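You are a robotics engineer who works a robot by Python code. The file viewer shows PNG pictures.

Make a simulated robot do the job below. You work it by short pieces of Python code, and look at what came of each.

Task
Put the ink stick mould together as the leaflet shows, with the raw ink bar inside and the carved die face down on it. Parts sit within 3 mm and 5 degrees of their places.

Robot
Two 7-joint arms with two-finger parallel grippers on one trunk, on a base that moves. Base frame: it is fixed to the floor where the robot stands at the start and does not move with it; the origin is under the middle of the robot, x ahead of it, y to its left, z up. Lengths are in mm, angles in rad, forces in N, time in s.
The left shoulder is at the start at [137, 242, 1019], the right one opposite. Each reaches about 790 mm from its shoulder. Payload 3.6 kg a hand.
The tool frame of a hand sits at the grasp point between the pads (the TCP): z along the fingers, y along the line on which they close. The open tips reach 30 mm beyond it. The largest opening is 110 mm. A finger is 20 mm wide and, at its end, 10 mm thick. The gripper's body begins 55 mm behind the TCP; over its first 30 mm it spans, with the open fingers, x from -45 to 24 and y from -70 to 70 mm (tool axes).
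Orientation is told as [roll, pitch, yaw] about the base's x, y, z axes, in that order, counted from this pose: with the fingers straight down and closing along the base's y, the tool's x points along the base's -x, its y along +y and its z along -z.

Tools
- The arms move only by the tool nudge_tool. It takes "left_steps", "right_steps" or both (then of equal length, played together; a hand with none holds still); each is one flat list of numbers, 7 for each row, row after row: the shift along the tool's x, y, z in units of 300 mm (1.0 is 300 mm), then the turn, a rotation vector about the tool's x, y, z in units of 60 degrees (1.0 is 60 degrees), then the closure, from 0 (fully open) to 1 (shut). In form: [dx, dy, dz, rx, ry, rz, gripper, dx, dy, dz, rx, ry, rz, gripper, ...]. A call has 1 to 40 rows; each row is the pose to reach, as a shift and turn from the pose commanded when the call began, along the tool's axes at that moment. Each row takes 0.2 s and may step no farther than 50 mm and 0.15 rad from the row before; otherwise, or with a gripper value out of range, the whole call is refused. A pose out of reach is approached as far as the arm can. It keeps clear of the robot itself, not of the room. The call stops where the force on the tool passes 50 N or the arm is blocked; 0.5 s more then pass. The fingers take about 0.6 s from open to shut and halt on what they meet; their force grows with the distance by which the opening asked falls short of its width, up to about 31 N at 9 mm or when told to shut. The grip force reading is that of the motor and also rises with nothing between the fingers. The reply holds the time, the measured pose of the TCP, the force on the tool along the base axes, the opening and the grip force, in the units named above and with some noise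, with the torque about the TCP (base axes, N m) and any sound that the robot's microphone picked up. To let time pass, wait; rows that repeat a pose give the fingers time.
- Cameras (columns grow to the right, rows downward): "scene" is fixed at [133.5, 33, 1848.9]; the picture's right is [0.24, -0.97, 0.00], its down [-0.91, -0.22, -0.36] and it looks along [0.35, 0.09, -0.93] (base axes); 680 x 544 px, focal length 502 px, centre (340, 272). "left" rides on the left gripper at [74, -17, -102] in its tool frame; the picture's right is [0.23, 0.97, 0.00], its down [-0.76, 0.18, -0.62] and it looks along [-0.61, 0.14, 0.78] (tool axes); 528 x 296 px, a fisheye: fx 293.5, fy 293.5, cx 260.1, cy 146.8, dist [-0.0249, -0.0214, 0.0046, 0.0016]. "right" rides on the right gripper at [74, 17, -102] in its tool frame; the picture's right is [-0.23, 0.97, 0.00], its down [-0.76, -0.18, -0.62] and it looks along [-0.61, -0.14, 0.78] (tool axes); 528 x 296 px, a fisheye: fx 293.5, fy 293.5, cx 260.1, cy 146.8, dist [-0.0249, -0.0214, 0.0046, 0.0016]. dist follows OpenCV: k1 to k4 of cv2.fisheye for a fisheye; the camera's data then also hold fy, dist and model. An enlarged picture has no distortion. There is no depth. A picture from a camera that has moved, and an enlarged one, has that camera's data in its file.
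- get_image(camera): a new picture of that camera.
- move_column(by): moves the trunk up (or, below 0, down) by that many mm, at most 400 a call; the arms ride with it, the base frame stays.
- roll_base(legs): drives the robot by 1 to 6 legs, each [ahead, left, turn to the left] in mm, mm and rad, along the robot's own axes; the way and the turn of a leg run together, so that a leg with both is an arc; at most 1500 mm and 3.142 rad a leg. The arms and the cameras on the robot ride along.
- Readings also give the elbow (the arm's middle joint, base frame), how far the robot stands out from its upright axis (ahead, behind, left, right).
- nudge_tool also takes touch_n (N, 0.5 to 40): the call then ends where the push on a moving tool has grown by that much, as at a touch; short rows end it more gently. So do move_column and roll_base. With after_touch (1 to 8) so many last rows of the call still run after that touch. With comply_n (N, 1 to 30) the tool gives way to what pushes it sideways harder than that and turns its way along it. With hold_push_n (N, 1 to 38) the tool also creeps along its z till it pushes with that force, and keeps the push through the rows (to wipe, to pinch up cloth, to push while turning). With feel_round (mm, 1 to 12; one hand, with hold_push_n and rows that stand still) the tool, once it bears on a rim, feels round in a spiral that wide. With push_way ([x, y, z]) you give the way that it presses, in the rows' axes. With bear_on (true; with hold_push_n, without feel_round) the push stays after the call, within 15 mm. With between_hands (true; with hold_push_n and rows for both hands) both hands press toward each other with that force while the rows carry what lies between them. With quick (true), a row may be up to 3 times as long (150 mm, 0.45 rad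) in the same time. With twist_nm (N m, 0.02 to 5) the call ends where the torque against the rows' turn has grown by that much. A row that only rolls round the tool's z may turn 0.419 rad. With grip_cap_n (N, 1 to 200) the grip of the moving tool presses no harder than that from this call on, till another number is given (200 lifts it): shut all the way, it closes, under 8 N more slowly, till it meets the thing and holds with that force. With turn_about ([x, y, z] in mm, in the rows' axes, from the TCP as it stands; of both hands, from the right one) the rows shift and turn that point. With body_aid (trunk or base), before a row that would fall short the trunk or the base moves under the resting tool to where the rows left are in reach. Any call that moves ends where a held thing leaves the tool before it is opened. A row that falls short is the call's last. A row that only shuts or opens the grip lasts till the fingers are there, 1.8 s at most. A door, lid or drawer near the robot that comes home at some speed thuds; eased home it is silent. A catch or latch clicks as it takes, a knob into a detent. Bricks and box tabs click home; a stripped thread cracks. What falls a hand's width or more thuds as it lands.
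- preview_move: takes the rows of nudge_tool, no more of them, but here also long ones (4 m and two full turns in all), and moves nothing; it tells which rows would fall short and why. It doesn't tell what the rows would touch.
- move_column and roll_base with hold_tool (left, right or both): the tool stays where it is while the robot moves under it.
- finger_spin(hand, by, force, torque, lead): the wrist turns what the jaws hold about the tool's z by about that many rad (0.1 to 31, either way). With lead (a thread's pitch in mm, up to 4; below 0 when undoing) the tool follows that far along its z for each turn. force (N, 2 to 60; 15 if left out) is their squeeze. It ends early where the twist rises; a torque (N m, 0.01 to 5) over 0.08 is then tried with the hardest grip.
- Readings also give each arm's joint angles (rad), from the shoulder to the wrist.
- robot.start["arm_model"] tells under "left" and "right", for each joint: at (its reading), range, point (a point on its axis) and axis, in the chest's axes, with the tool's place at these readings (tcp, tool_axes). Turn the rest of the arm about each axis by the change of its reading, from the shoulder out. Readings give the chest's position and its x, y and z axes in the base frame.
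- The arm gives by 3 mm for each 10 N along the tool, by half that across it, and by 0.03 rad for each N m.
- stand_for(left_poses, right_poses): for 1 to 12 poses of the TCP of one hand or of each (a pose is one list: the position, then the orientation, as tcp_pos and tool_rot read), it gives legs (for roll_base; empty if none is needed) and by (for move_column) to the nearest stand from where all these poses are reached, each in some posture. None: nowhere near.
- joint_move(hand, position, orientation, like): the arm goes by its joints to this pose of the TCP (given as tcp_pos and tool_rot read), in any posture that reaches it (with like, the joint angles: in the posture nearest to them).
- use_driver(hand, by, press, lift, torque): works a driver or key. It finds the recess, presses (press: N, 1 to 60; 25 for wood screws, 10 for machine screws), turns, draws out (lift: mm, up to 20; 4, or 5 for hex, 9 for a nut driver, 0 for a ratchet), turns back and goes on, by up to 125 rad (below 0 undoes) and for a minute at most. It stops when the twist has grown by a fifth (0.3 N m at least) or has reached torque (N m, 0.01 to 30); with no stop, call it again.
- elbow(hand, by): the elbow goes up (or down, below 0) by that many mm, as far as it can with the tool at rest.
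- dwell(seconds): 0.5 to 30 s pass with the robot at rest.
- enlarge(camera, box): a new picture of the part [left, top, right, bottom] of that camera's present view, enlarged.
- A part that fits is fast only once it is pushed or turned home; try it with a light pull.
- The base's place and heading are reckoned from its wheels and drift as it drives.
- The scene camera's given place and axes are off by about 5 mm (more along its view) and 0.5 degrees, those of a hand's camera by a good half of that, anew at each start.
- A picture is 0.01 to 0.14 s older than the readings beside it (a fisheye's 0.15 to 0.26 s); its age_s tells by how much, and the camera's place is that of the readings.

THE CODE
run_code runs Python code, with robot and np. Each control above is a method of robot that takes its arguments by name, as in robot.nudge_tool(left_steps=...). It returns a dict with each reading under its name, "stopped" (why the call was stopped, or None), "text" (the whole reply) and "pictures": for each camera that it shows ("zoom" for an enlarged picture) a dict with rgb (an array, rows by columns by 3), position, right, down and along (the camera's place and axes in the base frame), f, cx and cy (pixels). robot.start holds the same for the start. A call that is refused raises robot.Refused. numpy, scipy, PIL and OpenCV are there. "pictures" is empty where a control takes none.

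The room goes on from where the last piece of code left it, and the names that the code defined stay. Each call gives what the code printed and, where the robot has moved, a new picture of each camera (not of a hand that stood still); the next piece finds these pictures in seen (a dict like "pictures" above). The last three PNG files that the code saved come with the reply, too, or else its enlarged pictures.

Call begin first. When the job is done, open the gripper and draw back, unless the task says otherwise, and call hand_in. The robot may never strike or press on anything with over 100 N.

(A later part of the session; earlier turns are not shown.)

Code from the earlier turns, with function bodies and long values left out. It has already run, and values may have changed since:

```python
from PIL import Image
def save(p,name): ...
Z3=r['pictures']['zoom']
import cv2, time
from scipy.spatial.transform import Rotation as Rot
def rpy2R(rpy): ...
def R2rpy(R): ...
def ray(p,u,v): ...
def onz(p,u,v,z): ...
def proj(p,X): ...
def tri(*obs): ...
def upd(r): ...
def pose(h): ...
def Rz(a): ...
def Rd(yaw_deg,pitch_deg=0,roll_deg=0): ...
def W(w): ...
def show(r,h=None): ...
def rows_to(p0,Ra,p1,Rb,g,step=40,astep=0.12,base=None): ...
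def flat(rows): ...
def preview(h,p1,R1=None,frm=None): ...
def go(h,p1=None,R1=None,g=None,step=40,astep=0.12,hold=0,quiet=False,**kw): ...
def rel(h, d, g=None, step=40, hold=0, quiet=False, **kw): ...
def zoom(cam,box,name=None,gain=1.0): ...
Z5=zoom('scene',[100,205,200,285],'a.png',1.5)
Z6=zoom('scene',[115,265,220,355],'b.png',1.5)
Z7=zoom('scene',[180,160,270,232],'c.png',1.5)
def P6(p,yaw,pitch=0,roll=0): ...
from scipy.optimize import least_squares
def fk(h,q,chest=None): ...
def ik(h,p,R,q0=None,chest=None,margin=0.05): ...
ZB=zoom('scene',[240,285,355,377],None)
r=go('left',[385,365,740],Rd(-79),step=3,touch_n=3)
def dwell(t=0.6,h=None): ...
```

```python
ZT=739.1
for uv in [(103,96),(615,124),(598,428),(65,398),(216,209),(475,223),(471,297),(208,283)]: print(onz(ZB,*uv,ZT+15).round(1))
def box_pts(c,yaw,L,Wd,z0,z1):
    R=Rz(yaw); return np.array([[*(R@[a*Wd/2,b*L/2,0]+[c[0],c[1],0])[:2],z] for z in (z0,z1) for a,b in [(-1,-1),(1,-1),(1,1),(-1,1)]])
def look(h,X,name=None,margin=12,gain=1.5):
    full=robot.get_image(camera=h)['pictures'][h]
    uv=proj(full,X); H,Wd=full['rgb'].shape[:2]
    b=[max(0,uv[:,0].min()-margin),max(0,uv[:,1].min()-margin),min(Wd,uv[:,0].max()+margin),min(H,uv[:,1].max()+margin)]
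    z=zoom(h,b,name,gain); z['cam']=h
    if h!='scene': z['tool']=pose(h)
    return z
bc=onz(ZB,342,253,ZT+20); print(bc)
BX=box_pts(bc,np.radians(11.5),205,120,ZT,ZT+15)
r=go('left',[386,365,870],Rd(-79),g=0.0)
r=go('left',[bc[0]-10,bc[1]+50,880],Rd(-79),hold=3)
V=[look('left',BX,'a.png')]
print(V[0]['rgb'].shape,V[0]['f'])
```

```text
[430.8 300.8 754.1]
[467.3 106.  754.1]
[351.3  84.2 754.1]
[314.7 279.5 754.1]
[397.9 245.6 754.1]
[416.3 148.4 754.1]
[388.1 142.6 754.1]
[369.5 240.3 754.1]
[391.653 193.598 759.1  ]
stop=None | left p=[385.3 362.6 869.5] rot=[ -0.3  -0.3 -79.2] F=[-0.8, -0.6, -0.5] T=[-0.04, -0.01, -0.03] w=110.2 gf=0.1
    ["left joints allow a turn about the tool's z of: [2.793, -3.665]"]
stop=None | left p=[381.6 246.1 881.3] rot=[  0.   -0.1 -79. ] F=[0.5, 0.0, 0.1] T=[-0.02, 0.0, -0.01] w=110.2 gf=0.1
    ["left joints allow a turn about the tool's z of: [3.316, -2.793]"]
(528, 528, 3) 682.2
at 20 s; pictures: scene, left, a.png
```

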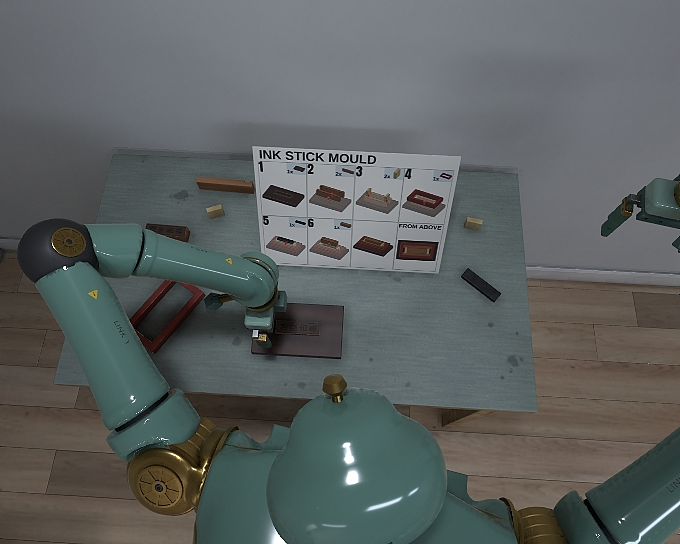

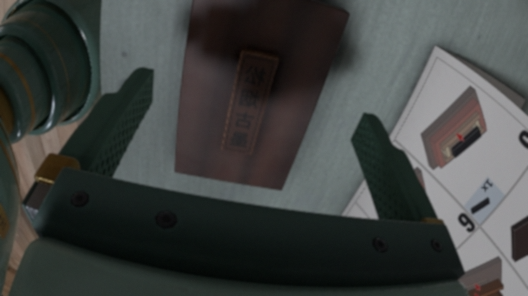

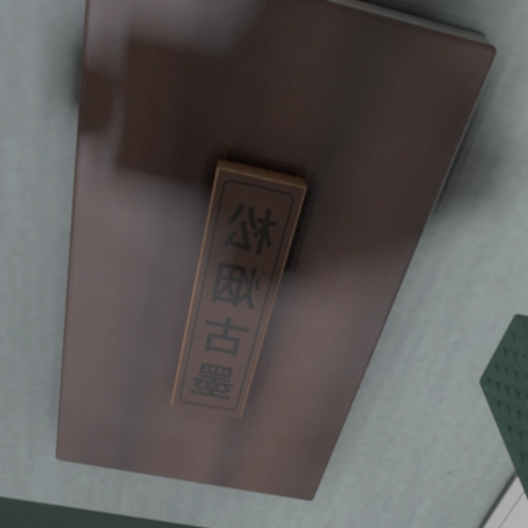

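```python
def go2(h,p,R=None,tol=0.4,atol=0.2,n=3,**kw):
    R=pose(h)[1] if R is None else R
    r=go(h,p,R,quiet=True,**kw)
    for i in range(n):
        if r['stopped']: break
        p0,Ra=pose(h)
        if np.linalg.norm(p0-p)<tol and np.degrees(np.linalg.norm(Rot.from_matrix(Ra.T@R).as_rotvec()))<atol: break
        r=go(h,p,R,quiet=True,hold=1)
    show(r,h); return r
def view_at(yaw,back,z,pitch=0):
    R=Rz(np.radians(yaw))@Rd(0,pitch); xh=Rz(np.radians(yaw))@np.array([-1.,0,0])
    return np.array([bc[0],bc[1],z])+xh*back,R
ims=[]
for yaw,back,z in [(-79,20,825),(-125,55,880),(-30,45,860),(11,35,850)]:
    p,R=view_at(yaw,back,z)
    r=go('left',p,R,hold=3)
    V.append(look('left',BX,None)); ims.append(V[-1]['rgb'])
def mosaic(ims,name,gain=1.5,cols=2):
    h=max(i.shape[0] for i in ims);w=max(i.shape[1] for i in ims)
    rows=(len(ims)+cols-1)//cols; M=np.zeros((rows*h,cols*w,3),np.uint8)
    for k,i in enumerate(ims): M[k//cols*h:k//cols*h+i.shape[0],k%cols*w:k%cols*w+i.shape[1]]=np.clip(255*(i/255.)**(1/gain),0,255)
    Image.fromarray(M).save(name)
mosaic(ims,'a.png')
```

```text
stop=None | left p=[387.9 212.7 824.7] rot=[  0.   -0.1 -79. ] F=[0.7, 0.5, 0.5] T=[-0.03, -0.01, 0.01] w=110.2 gf=0.0
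    ["left joints allow a turn about the tool's z of: [3.316, -2.618]"]
stop=None | left p=[423.4 238.8 880. ] rot=[  -0.1    0.3 -125.3] F=[-0.4, -0.1, 0.4] T=[0.02, 0.0, -0.03] w=110.2 gf=0.1
    ["left joints allow a turn about the tool's z of: [2.269, -3.84]"]
stop=None | left p=[352.  217.  860.5] rot=[ -0.2  -0.1 -29.7] F=[-0.6, -0.3, 0.0] T=[0.02, 0.02, 0.02] w=110.2 gf=0.1
    ["left joints allow a turn about the tool's z of: [4.189, -1.745]"]
stop=None | left p=[359.1 186.  849.4] rot=[ 0.3  0.2 10.7] F=[-0.2, 0.4, 0.1] T=[-0.03, 0.02, -0.01] w=110.2 gf=0.1
    ["left joints allow a turn about the tool's z of: [5.061, -0.873]"]
at 29 s; pictures: scene, left, a.png
```

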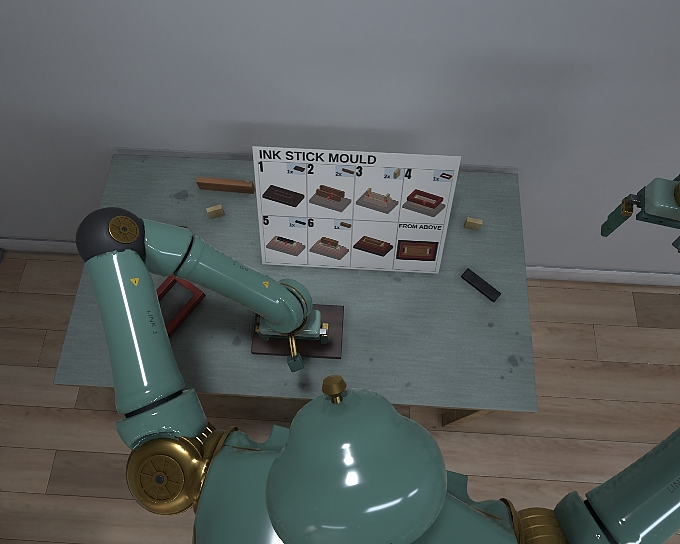

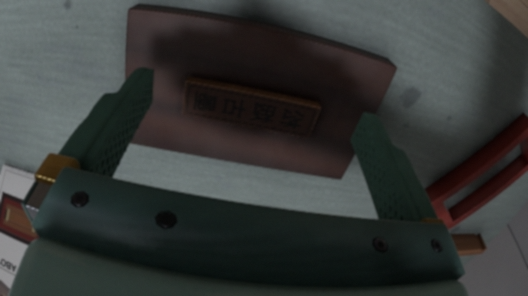

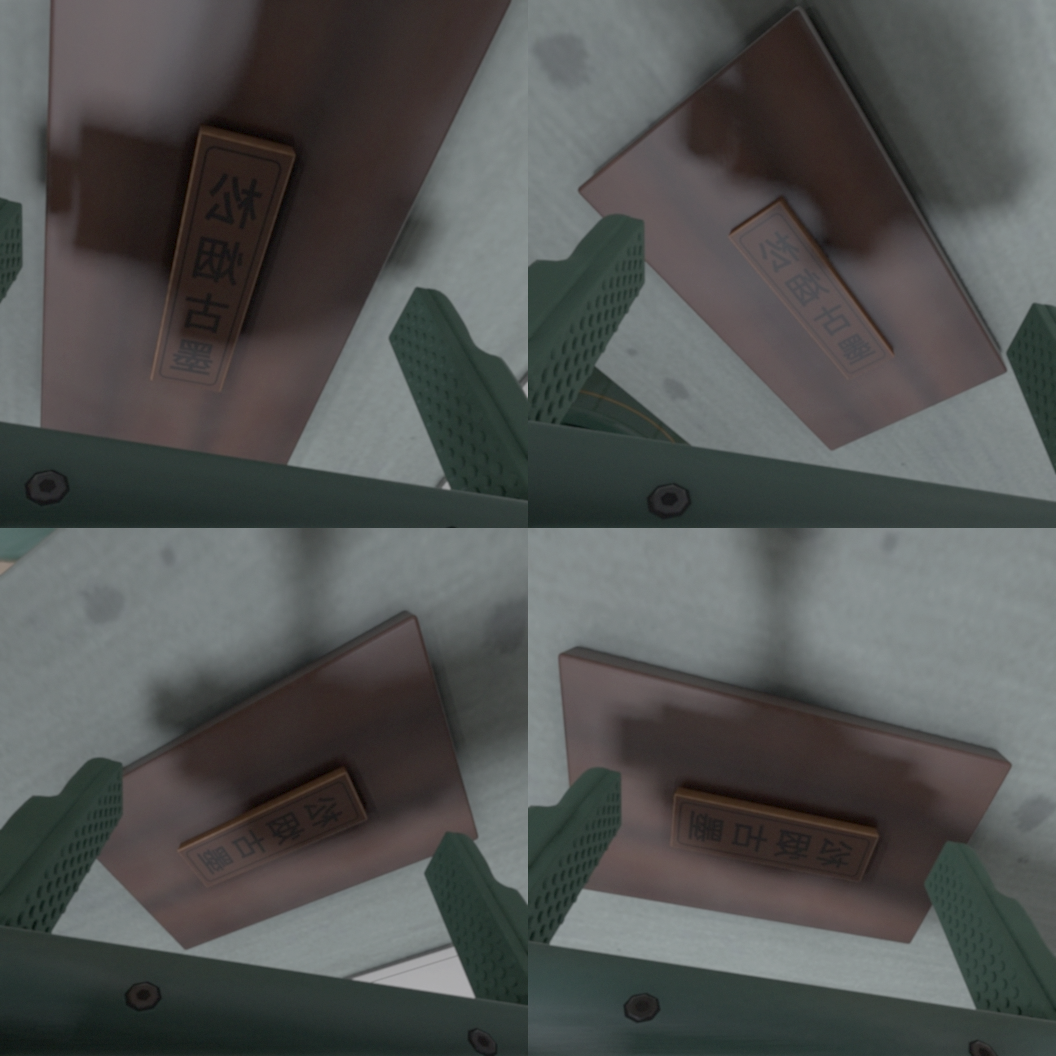

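```python
from scipy.ndimage import map_coordinates, gaussian_filter
from PIL import ImageDraw
CAL={'left':np.zeros(6),'right':np.zeros(6),'scene':np.zeros(6)}
def cal(p,C=None):
    cam=p.get('cam','scene'); c=(CAL if C is None else C)[cam]
    Rt=p['tool'][1] if cam!='scene' else np.eye(3)
    dR=Rot.from_rotvec(Rt@c[3:]/1000).as_matrix()
    q=dict(p); q['position']=np.array(p['position'])+Rt@c[:3]
    r_,d_,a_=[np.array(p[k],float) for k in('right','down','along')]
    q['right'],q['down'],q['along']=dR@r_,dR@d_,dR@a_
    return q
def boxc(c,R,dims):
    s=np.array([[a,b,z] for z in(-1,1) for a,b in[(-1,-1),(1,-1),(1,1),(-1,1)]])*np.array(dims)/2
    return s@R.T+c
def ubox(x,y,yawdeg,w,l,z0,z1): return boxc(np.array([x,y,(z0+z1)/2]),Rz(np.radians(yawdeg)),[w,l,z1-z0])
# corners: 0 near-right,1 far-right,2 far-left,3 near-left (bottom), 4..7 top
def basemodel(t): return [ubox(t[0],t[1],t[2],t[3],t[4],t[5],t[6]),ubox(t[0],t[1],t[2],t[7],t[8],t[6],t[9])]
obs=[(0,0,6,495,48),(0,0,4,56,459),(0,0,5,313,499),(0,1,7,218,167),(0,1,6,305,186),(0,1,4,171,403),(0,1,5,242,417),
(1,1,7,199,135),(1,1,6,295,155),(1,1,4,151,378),(1,1,5,221,391),
(2,0,7,579-528,189),(2,0,6,797-528,8),(2,0,5,1006-528,371),(2,0,4,833-528,450),
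(3,0,7,414,616-528),(3,0,3,407,610-528),(3,0,6,478,837-528),(3,0,5,186,949-528),(4,0,4,559-528,656-528),(4,0,0,576-528,646-528),(4,0,7,1011-528,765-528),(4,0,3,996-528,750-528),(4,0,6,910-528,943-528)]
def f(x):
    B=basemodel(x[:10]); C=dict(CAL); C['left']=x[10:]
    return np.r_[np.concatenate([proj(cal(V[i],C),B[b][k])[0]-[u,v] for i,b,k,u,v in obs]),x[10:13]/3,x[13:]/5]
s=least_squares(f,np.r_[391,193,10.6,120,200,739,754,29,99,759,np.zeros(6)]); print(s.x, np.abs(s.fun).max(), s.fun.std())
tb=s.x[:10]; CAL['left']=s.x[10:]
```

```text
[392.636 194.467  10.337 117.95  197.812 746.143 763.778  28.675  97.617 772.005   0.09    3.386  -1.565   7.645  -0.395  12.434] 3.888925250076227 1.5448718423014474
at 29 s; pictures: none, as the robot has not moved
```

```python
EDG=[(0,1),(1,2),(2,3),(3,0),(4,5),(5,6),(6,7),(7,4),(0,4),(1,5),(2,6),(3,7)]
FAC=[(0,1,2,3),(4,5,6,7),(0,1,5,4),(1,2,6,5),(2,3,7,6),(3,0,4,7)]
def vis_edges(B,o):
    c=B.mean(0); fv=[np.dot(B[list(F)].mean(0)-c,o-B[list(F)].mean(0))>0 for F in FAC]
    out=[]
    for e in EDG:
        n=sum(v for F,v in zip(FAC,fv) if e[0] in F and e[1] in F)
        if n: out.append((e,n))
    return out  # n=1 silhouette, 2 crease
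def overlay(p,Bs,name=None,gain=1.6,sc=2,pts_=None,C=None):
    q=cal(p,C); im=Image.fromarray(np.clip(255*(p['rgb']/255.)**(1/gain),0,255).astype(np.uint8)); im=im.resize((im.width*sc,im.height*sc),Image.BICUBIC)
    d=ImageDraw.Draw(im)
    for B in Bs:
        for e,n in vis_edges(B,q['position']):
            X=B[e[0]]+np.linspace(0,1,25)[:,None]*(B[e[1]]-B[e[0]]); uv=(proj(q,X)+0.5)*sc-0.5
            for k in range(0,24,2): d.line([tuple(uv[k]),tuple(uv[k+1])],fill=(0,255,255),width=1)
    if pts_ is not None:
        for u,v in pts_: d.ellipse([(u+.5)*sc-2,(v+.5)*sc-2,(u+.5)*sc+1,(v+.5)*sc+1],fill=(255,255,0))
    if name: im.save(name)
    return np.array(im)
def gripmask(p):
    a=gaussian_filter(p['rgb'].astype(float),(2,2,0)); m=(a[...,1]>1.25*a[...,0]+1)
    return cv2.dilate(m.astype(np.uint8),np.ones((9,9),np.uint8))>0
def find_edges(p,Bs,sel,rng=6,C=None,n=24,thr=2.0):
    q=cal(p,C); img=gaussian_filter(p['rgb'].astype(float),(0.8,0.8,0)); H,Wd=img.shape[:2]
    m=gripmask(p) if p.get('cam','scene')!='scene' else np.zeros((H,Wd),bool)
    out=[]
    for bi,B in enumerate(Bs):
        for e,kind in vis_edges(B,q['position']):
            if not sel(bi,e,kind): continue
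            ts=np.linspace(0.08,0.92,n); X=B[e[0]]+ts[:,None]*(B[e[1]]-B[e[0]]); uv=proj(q,X)
            dd=uv[-1]-uv[0]; L=np.linalg.norm(dd)
            if L<8: continue
            dd/=L; nn=np.array([-dd[1],dd[0]]); ss=np.arange(-rng-1,rng+1.01,0.25)
            for t,c in list(zip(ts,uv))[::(1 if L>60 else 4)]:
                if not(rng+3<c[0]<Wd-rng-4 and rng+3<c[1]<H-rng-4) or m[int(c[1]),int(c[0])]: continue
                P=c+ss[:,None,None]*nn+np.arange(-2,3)[None,:,None]*dd
                prof=np.stack([map_coordinates(img[...,k],[P[...,1],P[...,0]],order=1).mean(1) for k in range(3)],1)
                g=np.linalg.norm(prof[8:]-prof[:-8],axis=1)/2; k=g.argmax()
                if g[k]<thr or k==0 or k==len(g)-1: continue
                lo,hi=max(0,k-4),min(len(g),k+5); w=np.clip(g[lo:hi]-0.6*g[k],0,None)
                out.append((bi,e,t,c+nn*(w@ss[4:-4][lo:hi]/w.sum()),nn))
    return out
def edge_res(p,Bs,E,C=None):
    if not E: return np.zeros(0)
    q=cal(p,C); X=np.array([Bs[b][e[0]]*(1-t)+Bs[b][e[1]]*t for b,e,t,_,_ in E])
    return ((proj(q,X)-np.array([x[3] for x in E]))*np.array([x[4] for x in E])).sum(1)
for yaw,back,z,pitch in [(11,-50,880,25),(-40,-60,860,30),(-79,-70,850,35)]:
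    p,R=view_at(yaw,back,z,pitch); print(p,R[:,2]); 
```

```text
[440.734 203.138 880.   ] [-0.415 -0.081 -0.906]
[437.615 155.03  860.   ] [-0.383  0.321 -0.866]
[405.009 124.884 850.   ] [-0.109  0.563 -0.819]
at 29 s; pictures: none, as the robot has not moved
```

```python
def view_t(X,yaw,pitch,xt,zt,roll=0):
    R=Rz(np.radians(yaw))@Rd(0,pitch,roll); return np.array(X)-R@np.array([xt,0,zt]),R
ims=[]
for yaw,pitch,xt,zt in [(-40,-25,-30,130),(-79,-30,-20,130),(-79,30,-20,110)]:
    p,R=view_t([392,194,760],yaw,pitch,xt,zt); print(p)
    r=go('left',p,R,hold=4)
    V.append(look('left',BX,None)); ims.append(V[-1]['rgb'])
mosaic(ims,'a.png')
```

```text
[329.085 246.792 865.141]
stop=None | left p=[344.5 216.9 857.5] rot=[ -3.1 -12.6 -14.3] F=[-0.5, 0.1, -0.1] T=[-0.02, -0.02, -0.04] w=110.2 gf=0.0
    ['left hand out of reach, approached as far as the arm can: row 5 (row 5: joint 4 at its end (1 is at the shoulder); short by 4.0 mm and 0.052 rad)', "left joints allow a turn about the tool's z of: [5.061, -1.222]"]
[376.293 274.808 862.583]
stop=None | left p=[375.5 274.3 863.7] rot=[ -0.1 -29.7 -78.9] F=[0.0, 0.0, -1.0] T=[0.02, 0.0, -0.01] w=110.2 gf=0.1
    ["left joints allow a turn about the tool's z of: [2.443, -4.538]"]
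[399.19  157.013 865.263]
stop=None | left p=[393.3 189.6 864.5] rot=[  0.2  14.1 -78.7] F=[0.9, -0.1, 0.7] T=[0.01, -0.01, -0.02] w=110.2 gf=0.1
    ['left hand out of reach, approached as far as the arm can: row 7 (row 7: joint 1, 2 at its end (1 is at the shoulder); short by 6.0 mm and 0.052 rad)', "left joints allow a turn about the tool's z of: [3.491, -2.443]"]
at 35 s; pictures: scene, left, a.png
```

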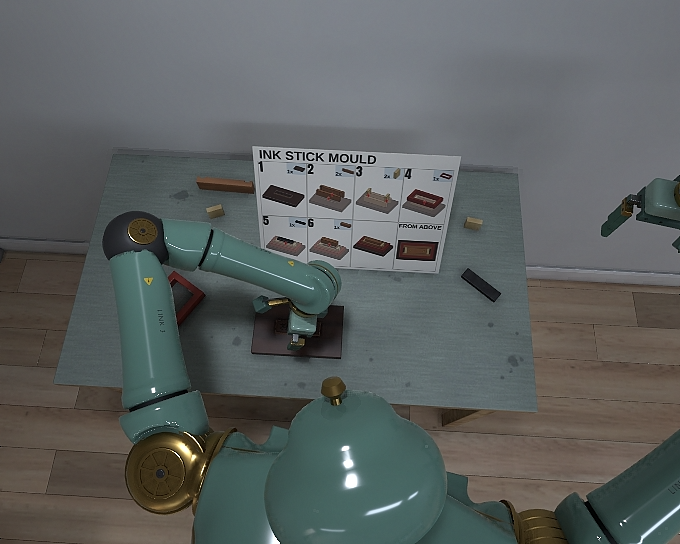

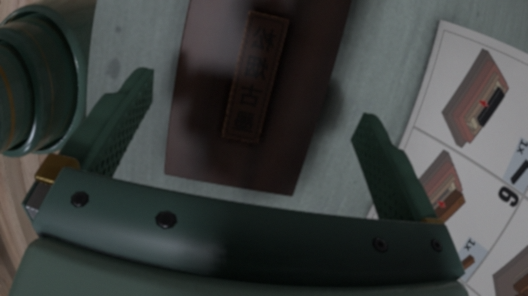

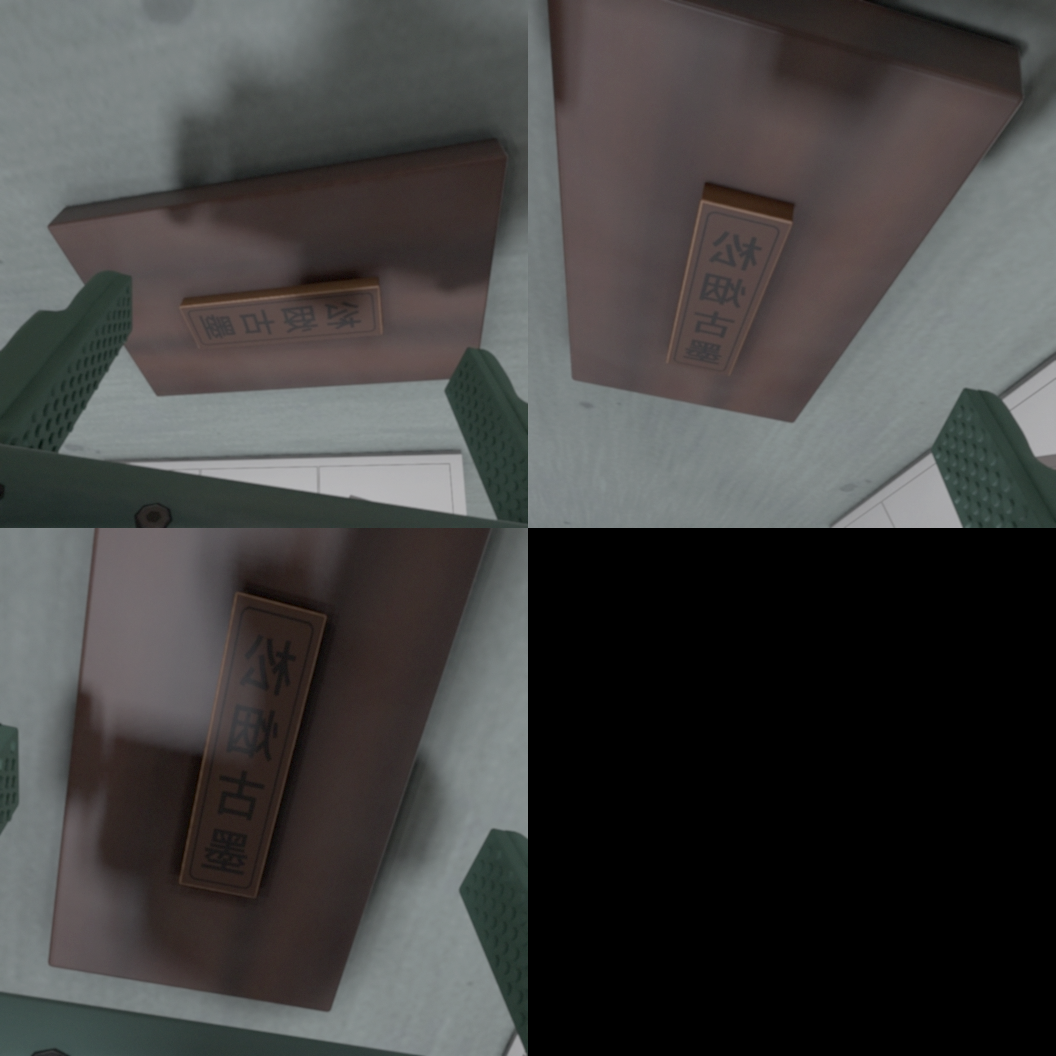

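```python
obs+=[(5,0,4,48,227),(5,0,0,68,207),(5,0,7,506,154),(5,0,3,497,139),(5,0,5,157,396),(5,1,4,181,306),(5,1,7,380,286),(5,1,6,382,334),
(6,0,6,1023-528,97),(6,0,2,1020-528,45),(6,0,4,572-528,379),(6,0,5,794-528,422),(6,1,7,701-528,200),(6,1,3,706-528,183),(6,1,6,792-528,222),(6,1,2,795-528,205),(6,1,4,667-528,363),(6,1,5,731-528,375),
(7,0,4,49,964-528),(7,0,5,330,1011-528),(7,1,7,236,592-528),(7,1,6,327,616-528),(7,1,4,179,883-528),(7,1,5,257,897-528)]
s=least_squares(f,s.x); print(s.x, np.abs(s.fun).max(), s.fun.std())
for o,e in zip(obs,s.fun[:-6].reshape(-1,2)): print(o,e.round(1))
tb=s.x[:10]; CAL['left']=s.x[10:]
for v in V: print(v['f'],v['cx'],v['cy'],v['age_s'],v['tool'][1].T@(v['position']-v['tool'][0]))
```

```text
[392.556 195.161   9.815 118.981 200.89  741.675 761.199  29.046  99.01  769.728   3.072   3.903  -1.049   8.915  -4.968  15.084] 11.005860779353895 2.613100343089635
(0, 0, 6, 495, 48) [ 1.8 -1.4]
(0, 0, 4, 56, 459) [-1.4 -2.6]
(0, 0, 5, 313, 499) [-3.9  1.1]
(0, 1, 7, 218, 167) [-2.5 -1.9]
(0, 1, 6, 305, 186) [-0.8  0.2]
(0, 1, 4, 171, 403) [-2.5 -1.4]
(0, 1, 5, 242, 417) [-3.3 -2.3]
(1, 1, 7, 199, 135) [ 2.5 -0.6]
(1, 1, 6, 295, 155) [1.1 3.2]
(1, 1, 4, 151, 378) [0.1 1.2]
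(1, 1, 5, 221, 391) [-0.8  0.8]
(2, 0, 7, 51, 189) [-0.  -2.8]
(2, 0, 6, 269, 8) [ 1.9 -0.7]
(2, 0, 5, 478, 371) [2.2 2.3]
(2, 0, 4, 305, 450) [-1.  -0.4]
(3, 0, 7, 414, 88) [ 5.4 -0.4]
(3, 0, 3, 407, 82) [ 2.3 -0.4]
(3, 0, 6, 478, 309) [2.6 1.4]
(3, 0, 5, 186, 421) [-0.  -1.1]
(4, 0, 4, 31, 128) [2.1 1.9]
(4, 0, 0, 48, 118) [3.7 3.4]
(4, 0, 7, 483, 237) [-1.   3.9]
(4, 0, 3, 468, 222) [-1.6  3.6]
(4, 0, 6, 382, 415) [-1.7  1. ]
(5, 0, 4, 48, 227) [0.3 5.1]
(5, 0, 0, 68, 207) [-1.3  4.8]
(5, 0, 7, 506, 154) [-3.1 -6.1]
(5, 0, 3, 497, 139) [ -2.9 -11. ]
(5, 0, 5, 157, 396) [ 5.7 -1.5]
(5, 1, 4, 181, 306) [-0.9  0.5]
(5, 1, 7, 380, 286) [-4.7 -3.9]
(5, 1, 6, 382, 334) [-0.8 -3.8]
(6, 0, 6, 495, 97) [-0.2  2. ]
(6, 0, 2, 492, 45) [-1.5  2.2]
(6, 0, 4, 44, 379) [-0.2 -0.5]
(6, 0, 5, 266, 422) [-2.6  0.5]
(6, 1, 7, 173, 200) [-1.   0.7]
(6, 1, 3, 178, 183) [-2.3 -3.2]
(6, 1, 6, 264, 222) [-0.8  1.4]
(6, 1, 2, 267, 205) [-1.6 -2.5]
(6, 1, 4, 139, 363) [-1.7 -1.3]
(6, 1, 5, 203, 375) [-2.9 -0.1]
(7, 0, 4, 49, 436) [1.8 2.5]
(7, 0, 5, 330, 483) [1.4 4.4]
(7, 1, 7, 236, 64) [4.5 0.4]
(7, 1, 6, 327, 88) [4.3 0.6]
(7, 1, 4, 179, 355) [2.9 0.5]
(7, 1, 5, 257, 369) [1.2 1.6]
682.2 261.1 397.6 0.253 [  73.718  -16.97  -101.174]
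517.2 223.0 350.1 0.226 [  74.458  -18.15  -101.575]
510.5 314.7 365.2 0.235 [  74.301  -18.518 -102.593]
425.5 287.8 355.3 0.235 [  72.45   -17.529 -102.076]
428.3 259.4 365.9 0.244 [  75.901  -17.051 -104.484]
440.8 303.2 401.0 0.233 [  73.325  -16.902 -102.631]
626.5 202.5 464.6 0.246 [  74.478  -16.875 -101.36 ]
621.8 259.9 376.6 0.238 [  73.081  -19.041 -101.515]
at 35 s; pictures: none, as the robot has not moved
```

```python
def settle(t=0.8): return upd(robot.dwell(seconds=t))
def look(h,X,name=None,margin=12,gain=1.5,rest=0.8):
    if rest: settle(rest)
    full=robot.get_image(camera=h)['pictures'][h]
    uv=proj(full,X); H,Wd=full['rgb'].shape[:2]
    b=[max(0,uv[:,0].min()-margin),max(0,uv[:,1].min()-margin),min(Wd,uv[:,0].max()+margin),min(H,uv[:,1].max()+margin)]
    z=zoom(h,b,name,gain); z['cam']=h
    if h!='scene': z['tool']=pose(h)
    return z
V=[look('left',BX)]
for yaw,pitch,xt,zt in [(-79,-30,-20,130),(-79,0,-20,65),(-125,0,-50,115),(-110,-20,-30,100),(-30,0,-30,90),(11,10,-20,95)]:
    p,R=view_t([392,194,760],yaw,pitch,xt,zt)
    r=go('left',p,R,hold=2); r=settle(0.8); p1=pose('left')
    V.append(look('left',BX,rest=0.5)); print('   drift',pose('left')[0]-p1[0], V[-1]['tool'][1].T@(V[-1]['position']-V[-1]['tool'][0]))
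mosaic([v['rgb'] for v in V],'a.png',cols=3)
```

```text
stop=None | left p=[376.  275.  862.9] rot=[  0.1 -29.9 -78.9] F=[-0.1, 0.3, 0.0] T=[0.02, -0.01, 0.0] w=110.2 gf=0.1
    ["left joints allow a turn about the tool's z of: [2.443, -4.538]"]
   drift [0. 0. 0.] [  73.38   -17.623 -101.855]
stop=None | left p=[388.5 211.8 824.7] rot=[ -0.1  -0.2 -79.2] F=[-0.7, -0.1, -0.6] T=[-0.02, 0.01, 0.0] w=110.2 gf=0.1
    ["left joints allow a turn about the tool's z of: [3.316, -2.618]"]
   drift [0. 0. 0.] [  74.672  -18.456 -101.706]
stop=None | left p=[420.4 235.1 876.1] rot=[  -0.1   -0.1 -125.2] F=[0.4, -0.4, -0.4] T=[0.01, 0.01, -0.03] w=110.2 gf=0.1
    ["left joints allow a turn about the tool's z of: [2.269, -3.665]"]
   drift [0. 0. 0.] [  72.     -17.21  -102.144]
stop=None | left p=[412.9 253.  843.4] rot=[   0.1  -19.7 -109.9] F=[-0.1, -0.3, 0.5] T=[0.04, 0.01, 0.03] w=110.2 gf=0.0
    ["left joints allow a turn about the tool's z of: [2.094, -4.538]"]
   drift [0. 0. 0.] [  74.991  -18.365 -101.364]
stop=None | left p=[366.  209.7 850. ] rot=[ -0.1  -0.2 -30. ] F=[0.1, 0.1, 0.2] T=[0.02, -0.01, -0.01] w=110.2 gf=0.1
    ["left joints allow a turn about the tool's z of: [4.189, -1.745]"]
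   drift [0.1 0.  0. ] [  74.149  -17.954 -103.605]
stop=None | left p=[388.1 192.9 856.4] rot=[ 0.3 10.3 11.5] F=[0.5, -0.4, -0.1] T=[0.0, -0.01, 0.0] w=110.2 gf=0.1
    ["left joints allow a turn about the tool's z of: [4.712, -1.396]"]
   drift [0. 0. 0.] [  73.889  -17.526 -102.783]
at 56 s; pictures: scene, left, a.png
```

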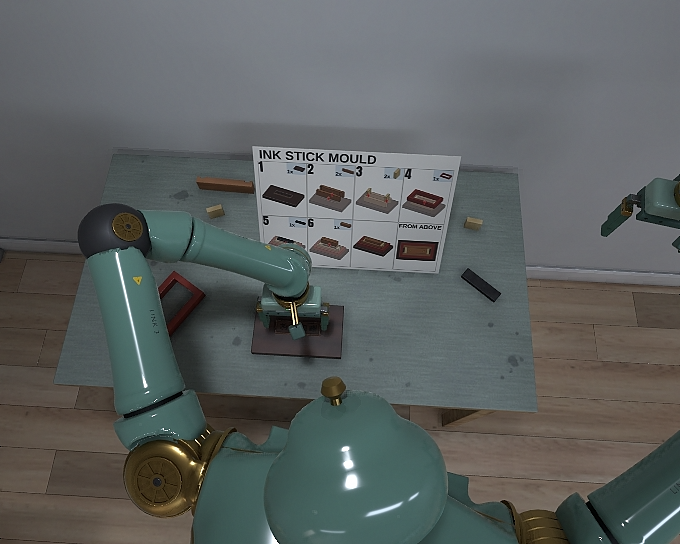

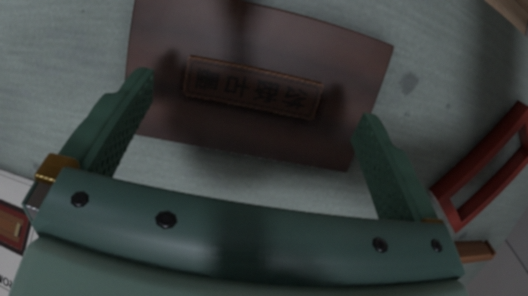

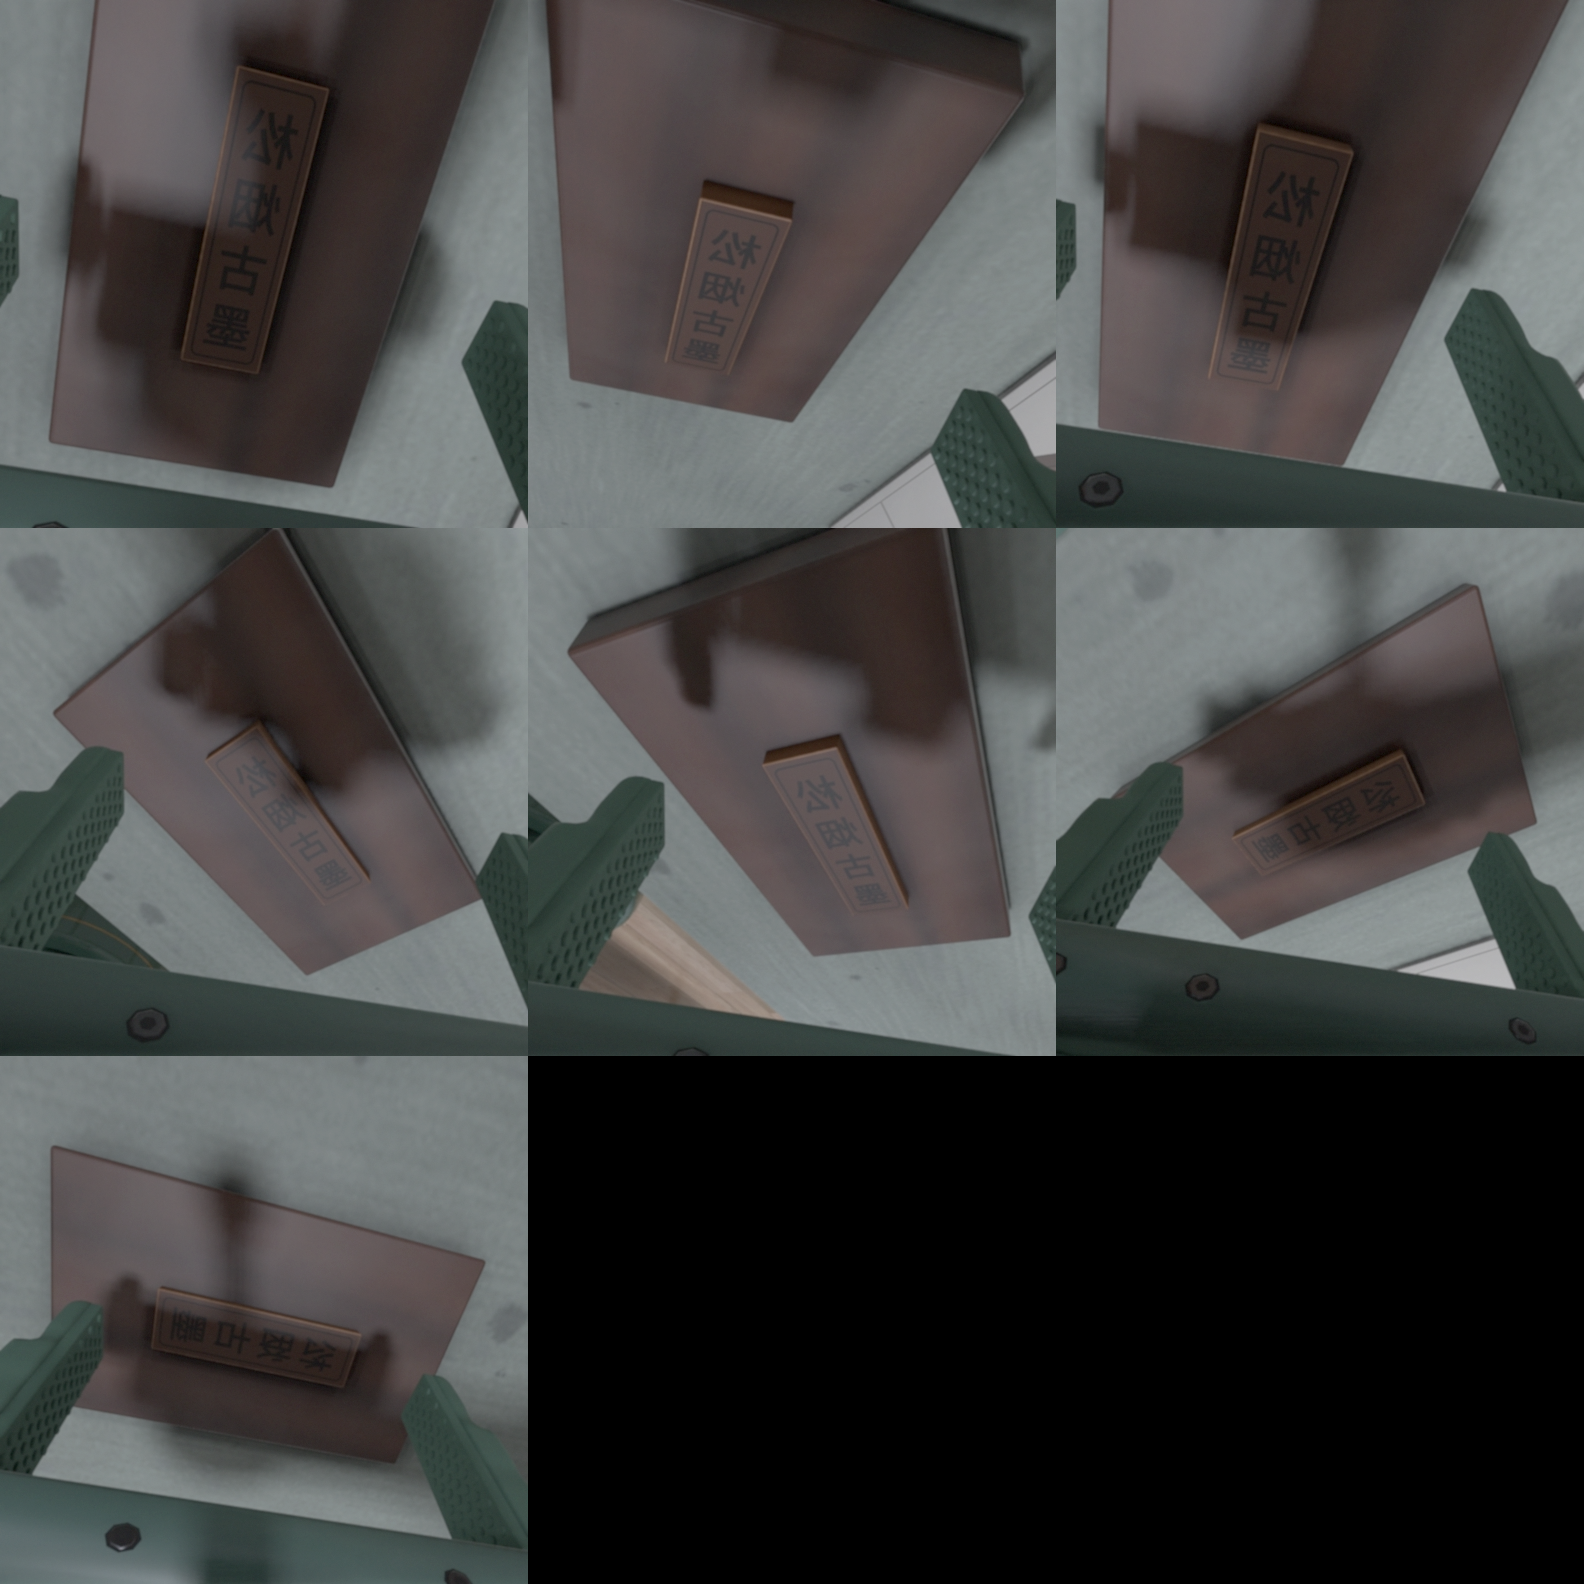

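```python
for v in V:
    p,R=v['tool']; Cm=np.array([v['right'],v['down'],v['along']]).T
    print(p, v['position']-(p+R@[74,-17,-102]), (R.T@Cm).T.ravel().round(4))
for i in range(4):
    r=settle(0.5); g=robot.get_image(camera='left'); q=g['pictures']['left']
    print(r['left_tcp_pos'],r['left_tool_rot'],q['position'],q['along'],q['right'],r['left_joint angles'],fk('left',r['left_joint angles'])[0])
print(g['text'],g['taken'])
```

```text
[393.6 189.9 864.6] [-1.889 -1.337 -0.606] [ 0.227  0.974 -0.002 -0.761  0.177 -0.624 -0.607  0.143  0.781]
[375.8 275.1 862.9] [-0.493 -0.72   0.181] [ 0.226  0.974  0.002 -0.762  0.178 -0.622 -0.606  0.139  0.783]
[388.5 211.9 824.7] [-1.557  0.386 -0.294] [ 0.228  0.974 -0.    -0.762  0.178 -0.622 -0.606  0.142  0.783]
[420.5 235.  875.8] [-1.319 -1.517  0.154] [ 0.226  0.974 -0.002 -0.763  0.176 -0.622 -0.605  0.142  0.783]
[413.2 252.9 843.2] [-1.036  1.141 -0.935] [ 0.227  0.974  0.    -0.762  0.178 -0.623 -0.607  0.141  0.782]
[366.2 209.7 849.8] [-0.609 -0.748  1.606] [ 0.229  0.974 -0.    -0.763  0.179 -0.621 -0.605  0.142  0.784]
[388.2 193.  856.3] [ 0.348 -0.472  0.747] [ 0.228  0.974  0.003 -0.76   0.18  -0.624 -0.608  0.14   0.781]
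[388.2, 193.0, 856.3] [0.006, 0.181, 0.197] [338.6 164.6 970.6] [ 0.421  0.231 -0.877] [-0.409  0.911  0.043] [-0.993, 2.552, 0.677, 2.07, 2.086, -1.016, 1.637] [386.855 193.135 857.314]
[388.2, 193.0, 856.3] [0.006, 0.181, 0.197] [338.5 164.6 970.6] [ 0.421  0.231 -0.877] [-0.409  0.911  0.043] [-0.993, 2.552, 0.677, 2.07, 2.086, -1.016, 1.637] [386.855 193.135 857.314]
[388.2, 193.0, 856.3] [0.006, 0.181, 0.197] [338.6 164.6 970.6] [ 0.421  0.231 -0.877] [-0.409  0.911  0.043] [-0.993, 2.552, 0.677, 2.07, 2.086, -1.016, 1.637] [386.855 193.135 857.333]
[388.2, 193.0, 856.3] [0.006, 0.181, 0.197] [338.5 164.6 970.6] [ 0.421  0.231 -0.877] [-0.409  0.911  0.043] [-0.993, 2.552, 0.677, 2.07, 2.086, -1.016, 1.637] [386.855 193.135 857.333]
taken
at 58 s; pictures: scene
```

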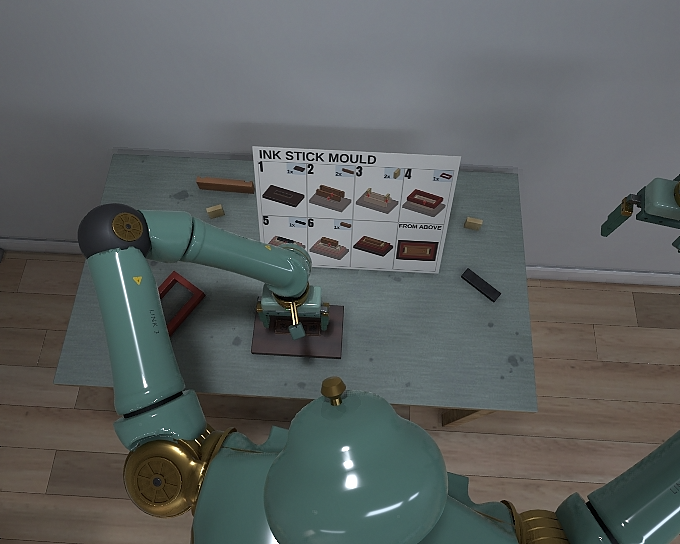

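```python
CM={'left':np.array([[0.2275,0.9738,0],[-0.7619,0.178,-0.6228],[-0.6065,0.1417,0.7824]]).T}
CM['left']=Rot.from_matrix(CM['left']).as_matrix()
CM['right']=Rot.from_matrix(np.array([[-0.2275,0.9738,0],[-0.7619,-0.178,-0.6228],[-0.6065,-0.1417,0.7824]]).T).as_matrix()
CP={'left':np.array([74.,-17,-102]),'right':np.array([74.,17,-102])}
def fromtcp(v):
    q=dict(v); p,R=v['tool']; q['position']=p+R@CP[v['cam']]; q['right'],q['down'],q['along']=(R@CM[v['cam']]).T; return q
def selb(bi,e,kind): return (kind==1 and e[0]>=4) if bi==0 else (kind==1 and e[0]>=4)
res={}
for name,VV in [('cam',V),('tcp',[fromtcp(v) for v in V])]:
    x=np.r_[tb,CAL['left']]
    for rng in (12,8,5,4):
        C=dict(CAL);C['left']=x[10:]
        Es=[find_edges(v,basemodel(x[:10]),selb,rng,C) for v in VV]
        def f(x):
            C=dict(CAL);C['left']=x[10:];B=basemodel(x[:10])
            return np.r_[np.concatenate([edge_res(v,B,E,C) for v,E in zip(VV,Es)]),x[10:13]/3,x[13:]/5,(x[5]-739.1)]
        s=least_squares(f,x,loss='soft_l1',f_scale=0.7); x=s.x
    print(name,x,len(s.fun),np.median(np.abs(s.fun)),s.fun.std())
    C=dict(CAL);C['left']=x[10:]
    print([round(float(np.median(np.abs(edge_res(v,basemodel(x[:10]),E,C)))),2) for v,E in zip(VV,Es)])
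    res[name]=(x,Es,VV,C)
x,Es,VV,C=res['cam']
mosaic([overlay(v,basemodel(x[:10]),sc=1,pts_=[e[3] for e in E],C=C) for v,E in zip(VV,Es)],'a.png',gain=1,cols=3)
```

```text
cam [391.861 194.15   10.921 120.15  200.803 739.1   757.84   31.299 101.179 764.578   1.51   -0.176   0.995  -0.43    1.697  -2.185] 704 0.7737481927527479 1.3155176155383637
[0.92, 0.21, 0.51, 1.05, 0.8, 1.16, 0.73]
tcp [392.1   194.041  11.799 118.193 197.419 739.1   761.256  31.004  99.792 767.56    0.138  -2.439   1.406  -0.945  -2.717 -16.892] 704 0.36787341519098343 0.985386193451302
[0.31, 0.24, 1.19, 0.47, 0.39, 0.4, 0.29]
at 58 s; pictures: a.png
```

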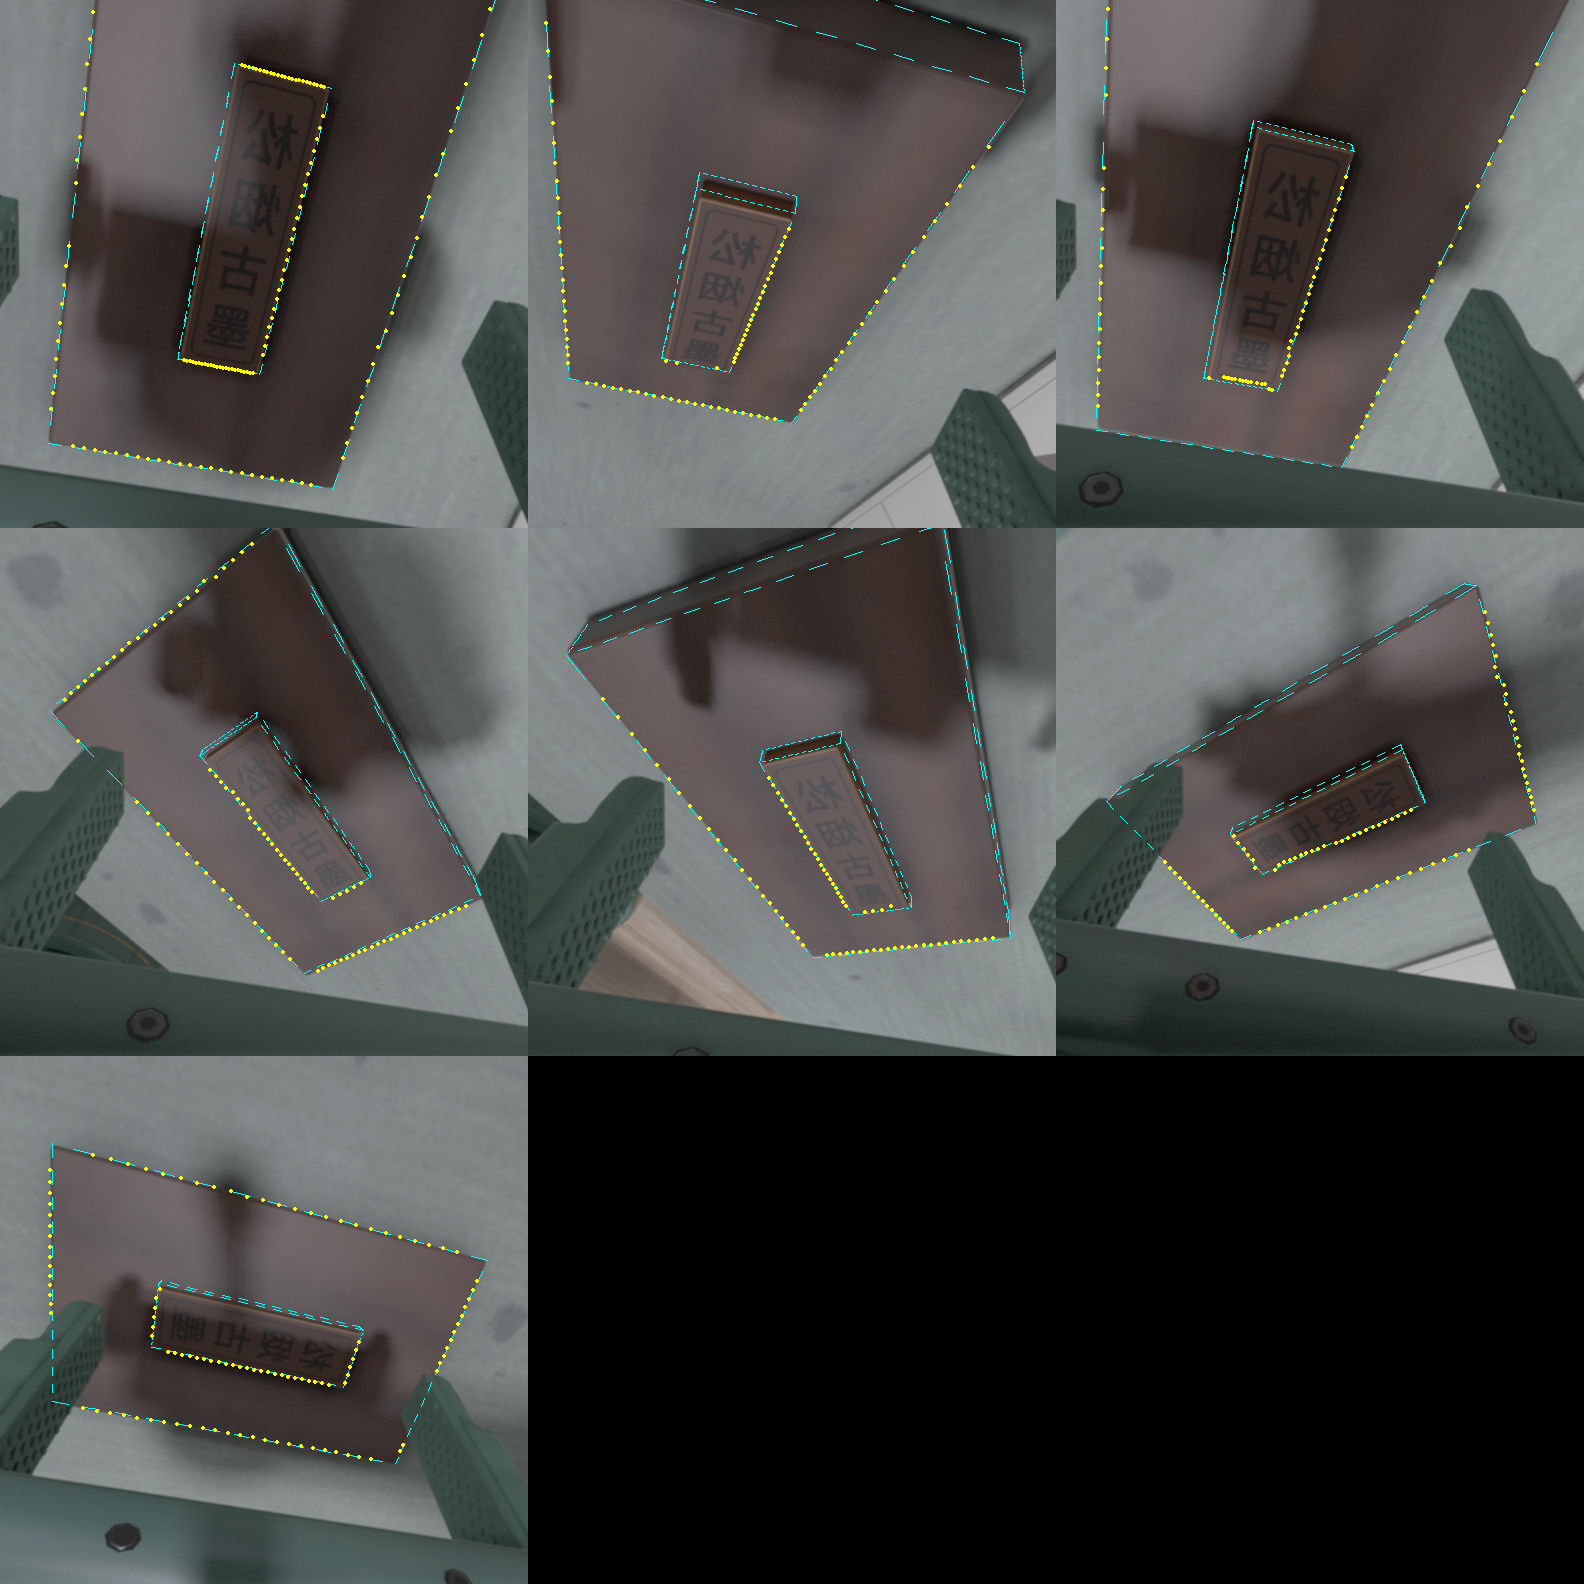

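```python
def fit_corners(p,cs,x0,fix=None,z0=ZT):
    # cs: {corner index:(u,v)}; x=(x,y,yaw,w,l,h)
    def f(x):
        B=ubox(x[0],x[1],x[2],x[3],x[4],z0,z0+x[5]); q=cal(p)
        return np.concatenate([proj(q,B[k])[0]-uv for k,uv in cs.items()])
    s=least_squares(f,x0); return s.x,np.abs(s.fun).max()
def fit_box(ps,x0,z0=ZT,sel=lambda b,e,k:True,rngs=(5,3),prior=None,thr=2.0):
    x=np.array(x0,float); M=lambda x:[ubox(x[0],x[1],x[2],x[3],x[4],z0,z0+x[5])]
    pw=np.array(prior if prior is not None else [0.01]*6)
    for rng in rngs:
        Es=[find_edges(p,M(x),sel,rng,thr=thr) for p in ps]
        s=least_squares(lambda x:np.r_[np.concatenate([edge_res(p,M(x),E) for p,E in zip(ps,Es)]),(x-x0)*pw],x,loss='soft_l1',f_scale=0.5); x=s.x
    return x,float(np.median(np.abs(s.fun))),Es
PS={}
PS['A']=(Z7,fit_corners(Z7,{7:(122,165),4:(541,201),5:(549,160),6:(130,125),3:(149,221),0:(558,256),1:(566,215)},[700,470,10,15,140,35]))
PS['B']=(Z5,fit_corners(Z5,{7:(81,315),4:(483,335),5:(490,294),6:(90,273),3:(124,354),0:(514,374),1:(521,335)},[480,600,10,15,140,35]))
PS['eL']=(Z7,fit_corners(Z7,{7:(207,396),4:(316,365),5:(308,335),6:(198,366),3:(231,447),0:(340,415)},[630,470,30,12,35,35]))
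PS['eR']=(Z3,fit_corners(Z3,{7:(254,88),4:(338,104),5:(341,82),6:(259,66),3:(237,123),0:(319,139)},[750,-150,0,12,35,35]))
PS['die']=(Z5,fit_corners(Z5,{7:(300,195),4:(575,218),5:(591,147),6:(318,124),3:(329,231),0:(598,254),1:(614,183)},[550,570,10,28,98,25]))
PS['ink']=(Z3,fit_corners(Z3,{7:(225,384),4:(406,523),5:(443,482),6:(261,342),3:(221,391),0:(402,531)},[600,-190,-25,28,98,10]))
PS['fr']=(Z6,fit_corners(Z6,{7:(64,380),4:(246,523),5:(556,165),6:(380,34),0:(266,537),1:(572,184)},[355,500,60,90,180,22]))
PS['base']=(ZB,fit_corners(ZB,{7:(64,399),4:(598,429),5:(616,123),6:(102,95),3:(73,409),0:(598,439)},[392,194,10,120,200,18]))
ims=[]
for k,(p,(x,e)) in PS.items():
    x2,m,Es=fit_box([p],x,rngs=(3,2)); print(k,x.round(1),round(e,1),x2.round(1),round(m,2))
print('frame inner',fit_corners(Z6,{7:(116,371),4:(245,469),5:(505,176),6:(380,79),2:(398,102),3:(143,386)},[355,500,60,60,140,22]))
print('raised',fit_corners(ZB,{7:(208,283),4:(471,297),5:(475,223),6:(216,209),3:(210,288),0:(471,302)},[392,194,10,30,100,6],z0=ZT+19))
for uv in [(81,315),(103,316),(105,306),(140,308),(136,318),(424,332),(427,322),(464,323),(461,334),(483,335)]:
    xB=PS['B'][1][0]; print(uv,(Rz(np.radians(xB[2])).T@(onz(Z5,*uv,ZT+xB[5])-[xB[0],xB[1],0]))[:2].round(1))
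```

```text
A [701.9 467.3   8.4  15.5 138.5  35.1] 0.8 [701.8 467.4   8.3  15.7 138.7  35.5] 0.07
B [481.2 594.8  10.7  15.3 138.8  35.3] 0.8 [481.3 595.1  10.7  15.8 138.9  35.6] 0.1
eL [625.2 467.7  32.3  11.5  36.   34.5] 1.0 [624.8 467.4  32.6  11.7  36.4  35.5] 0.05
eR [ 743.5 -148.2    1.4   11.2   36.7   34.3] 0.9 [ 743.  -147.8    0.5   11.7   36.4   35.5] 0.05
die [544.3 562.8   8.6  27.9  97.6  29.3] 0.5 [543.9 562.5   8.7  27.8  97.2  30.8] 0.13
ink [ 596.8 -191.3  -27.8   25.8   95.5    8.5] 1.4 [ 596.  -190.9  -27.9   25.4   95.8   11.5] 0.05
fr [358.2 499.1 -22.1 169.2  90.8  22.6] 1.1 [358.2 499.2 -22.1 169.5  91.   23.6] 0.1
base [390.1 192.2  10.6 118.4 198.3  18.6] 0.5 [389.3 191.9  10.6 116.8 197.5  24.3] 0.09
frame inner (array([357.947, 498.651, -22.238, 140.534,  64.39 ,  24.36 ]), np.float64(1.7529108014679764))
raised (array([390.164, 192.604,  10.748,  28.607,  98.228,   7.358]), np.float64(0.6680841023244852))
(81, 315) [-7.9 69.2]
(103, 316) [-7.8 61.6]
(105, 306) [-4.1 61.7]
(140, 308) [-4.2 49.6]
(136, 318) [-7.9 50.2]
(424, 332) [ -7.7 -49.3]
(427, 322) [ -3.9 -49.7]
(464, 323) [ -3.6 -62.4]
(461, 334) [ -7.7 -62.1]
(483, 335) [ -7.7 -69.7]
at 58 s; pictures: none, as the robot has not moved
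```

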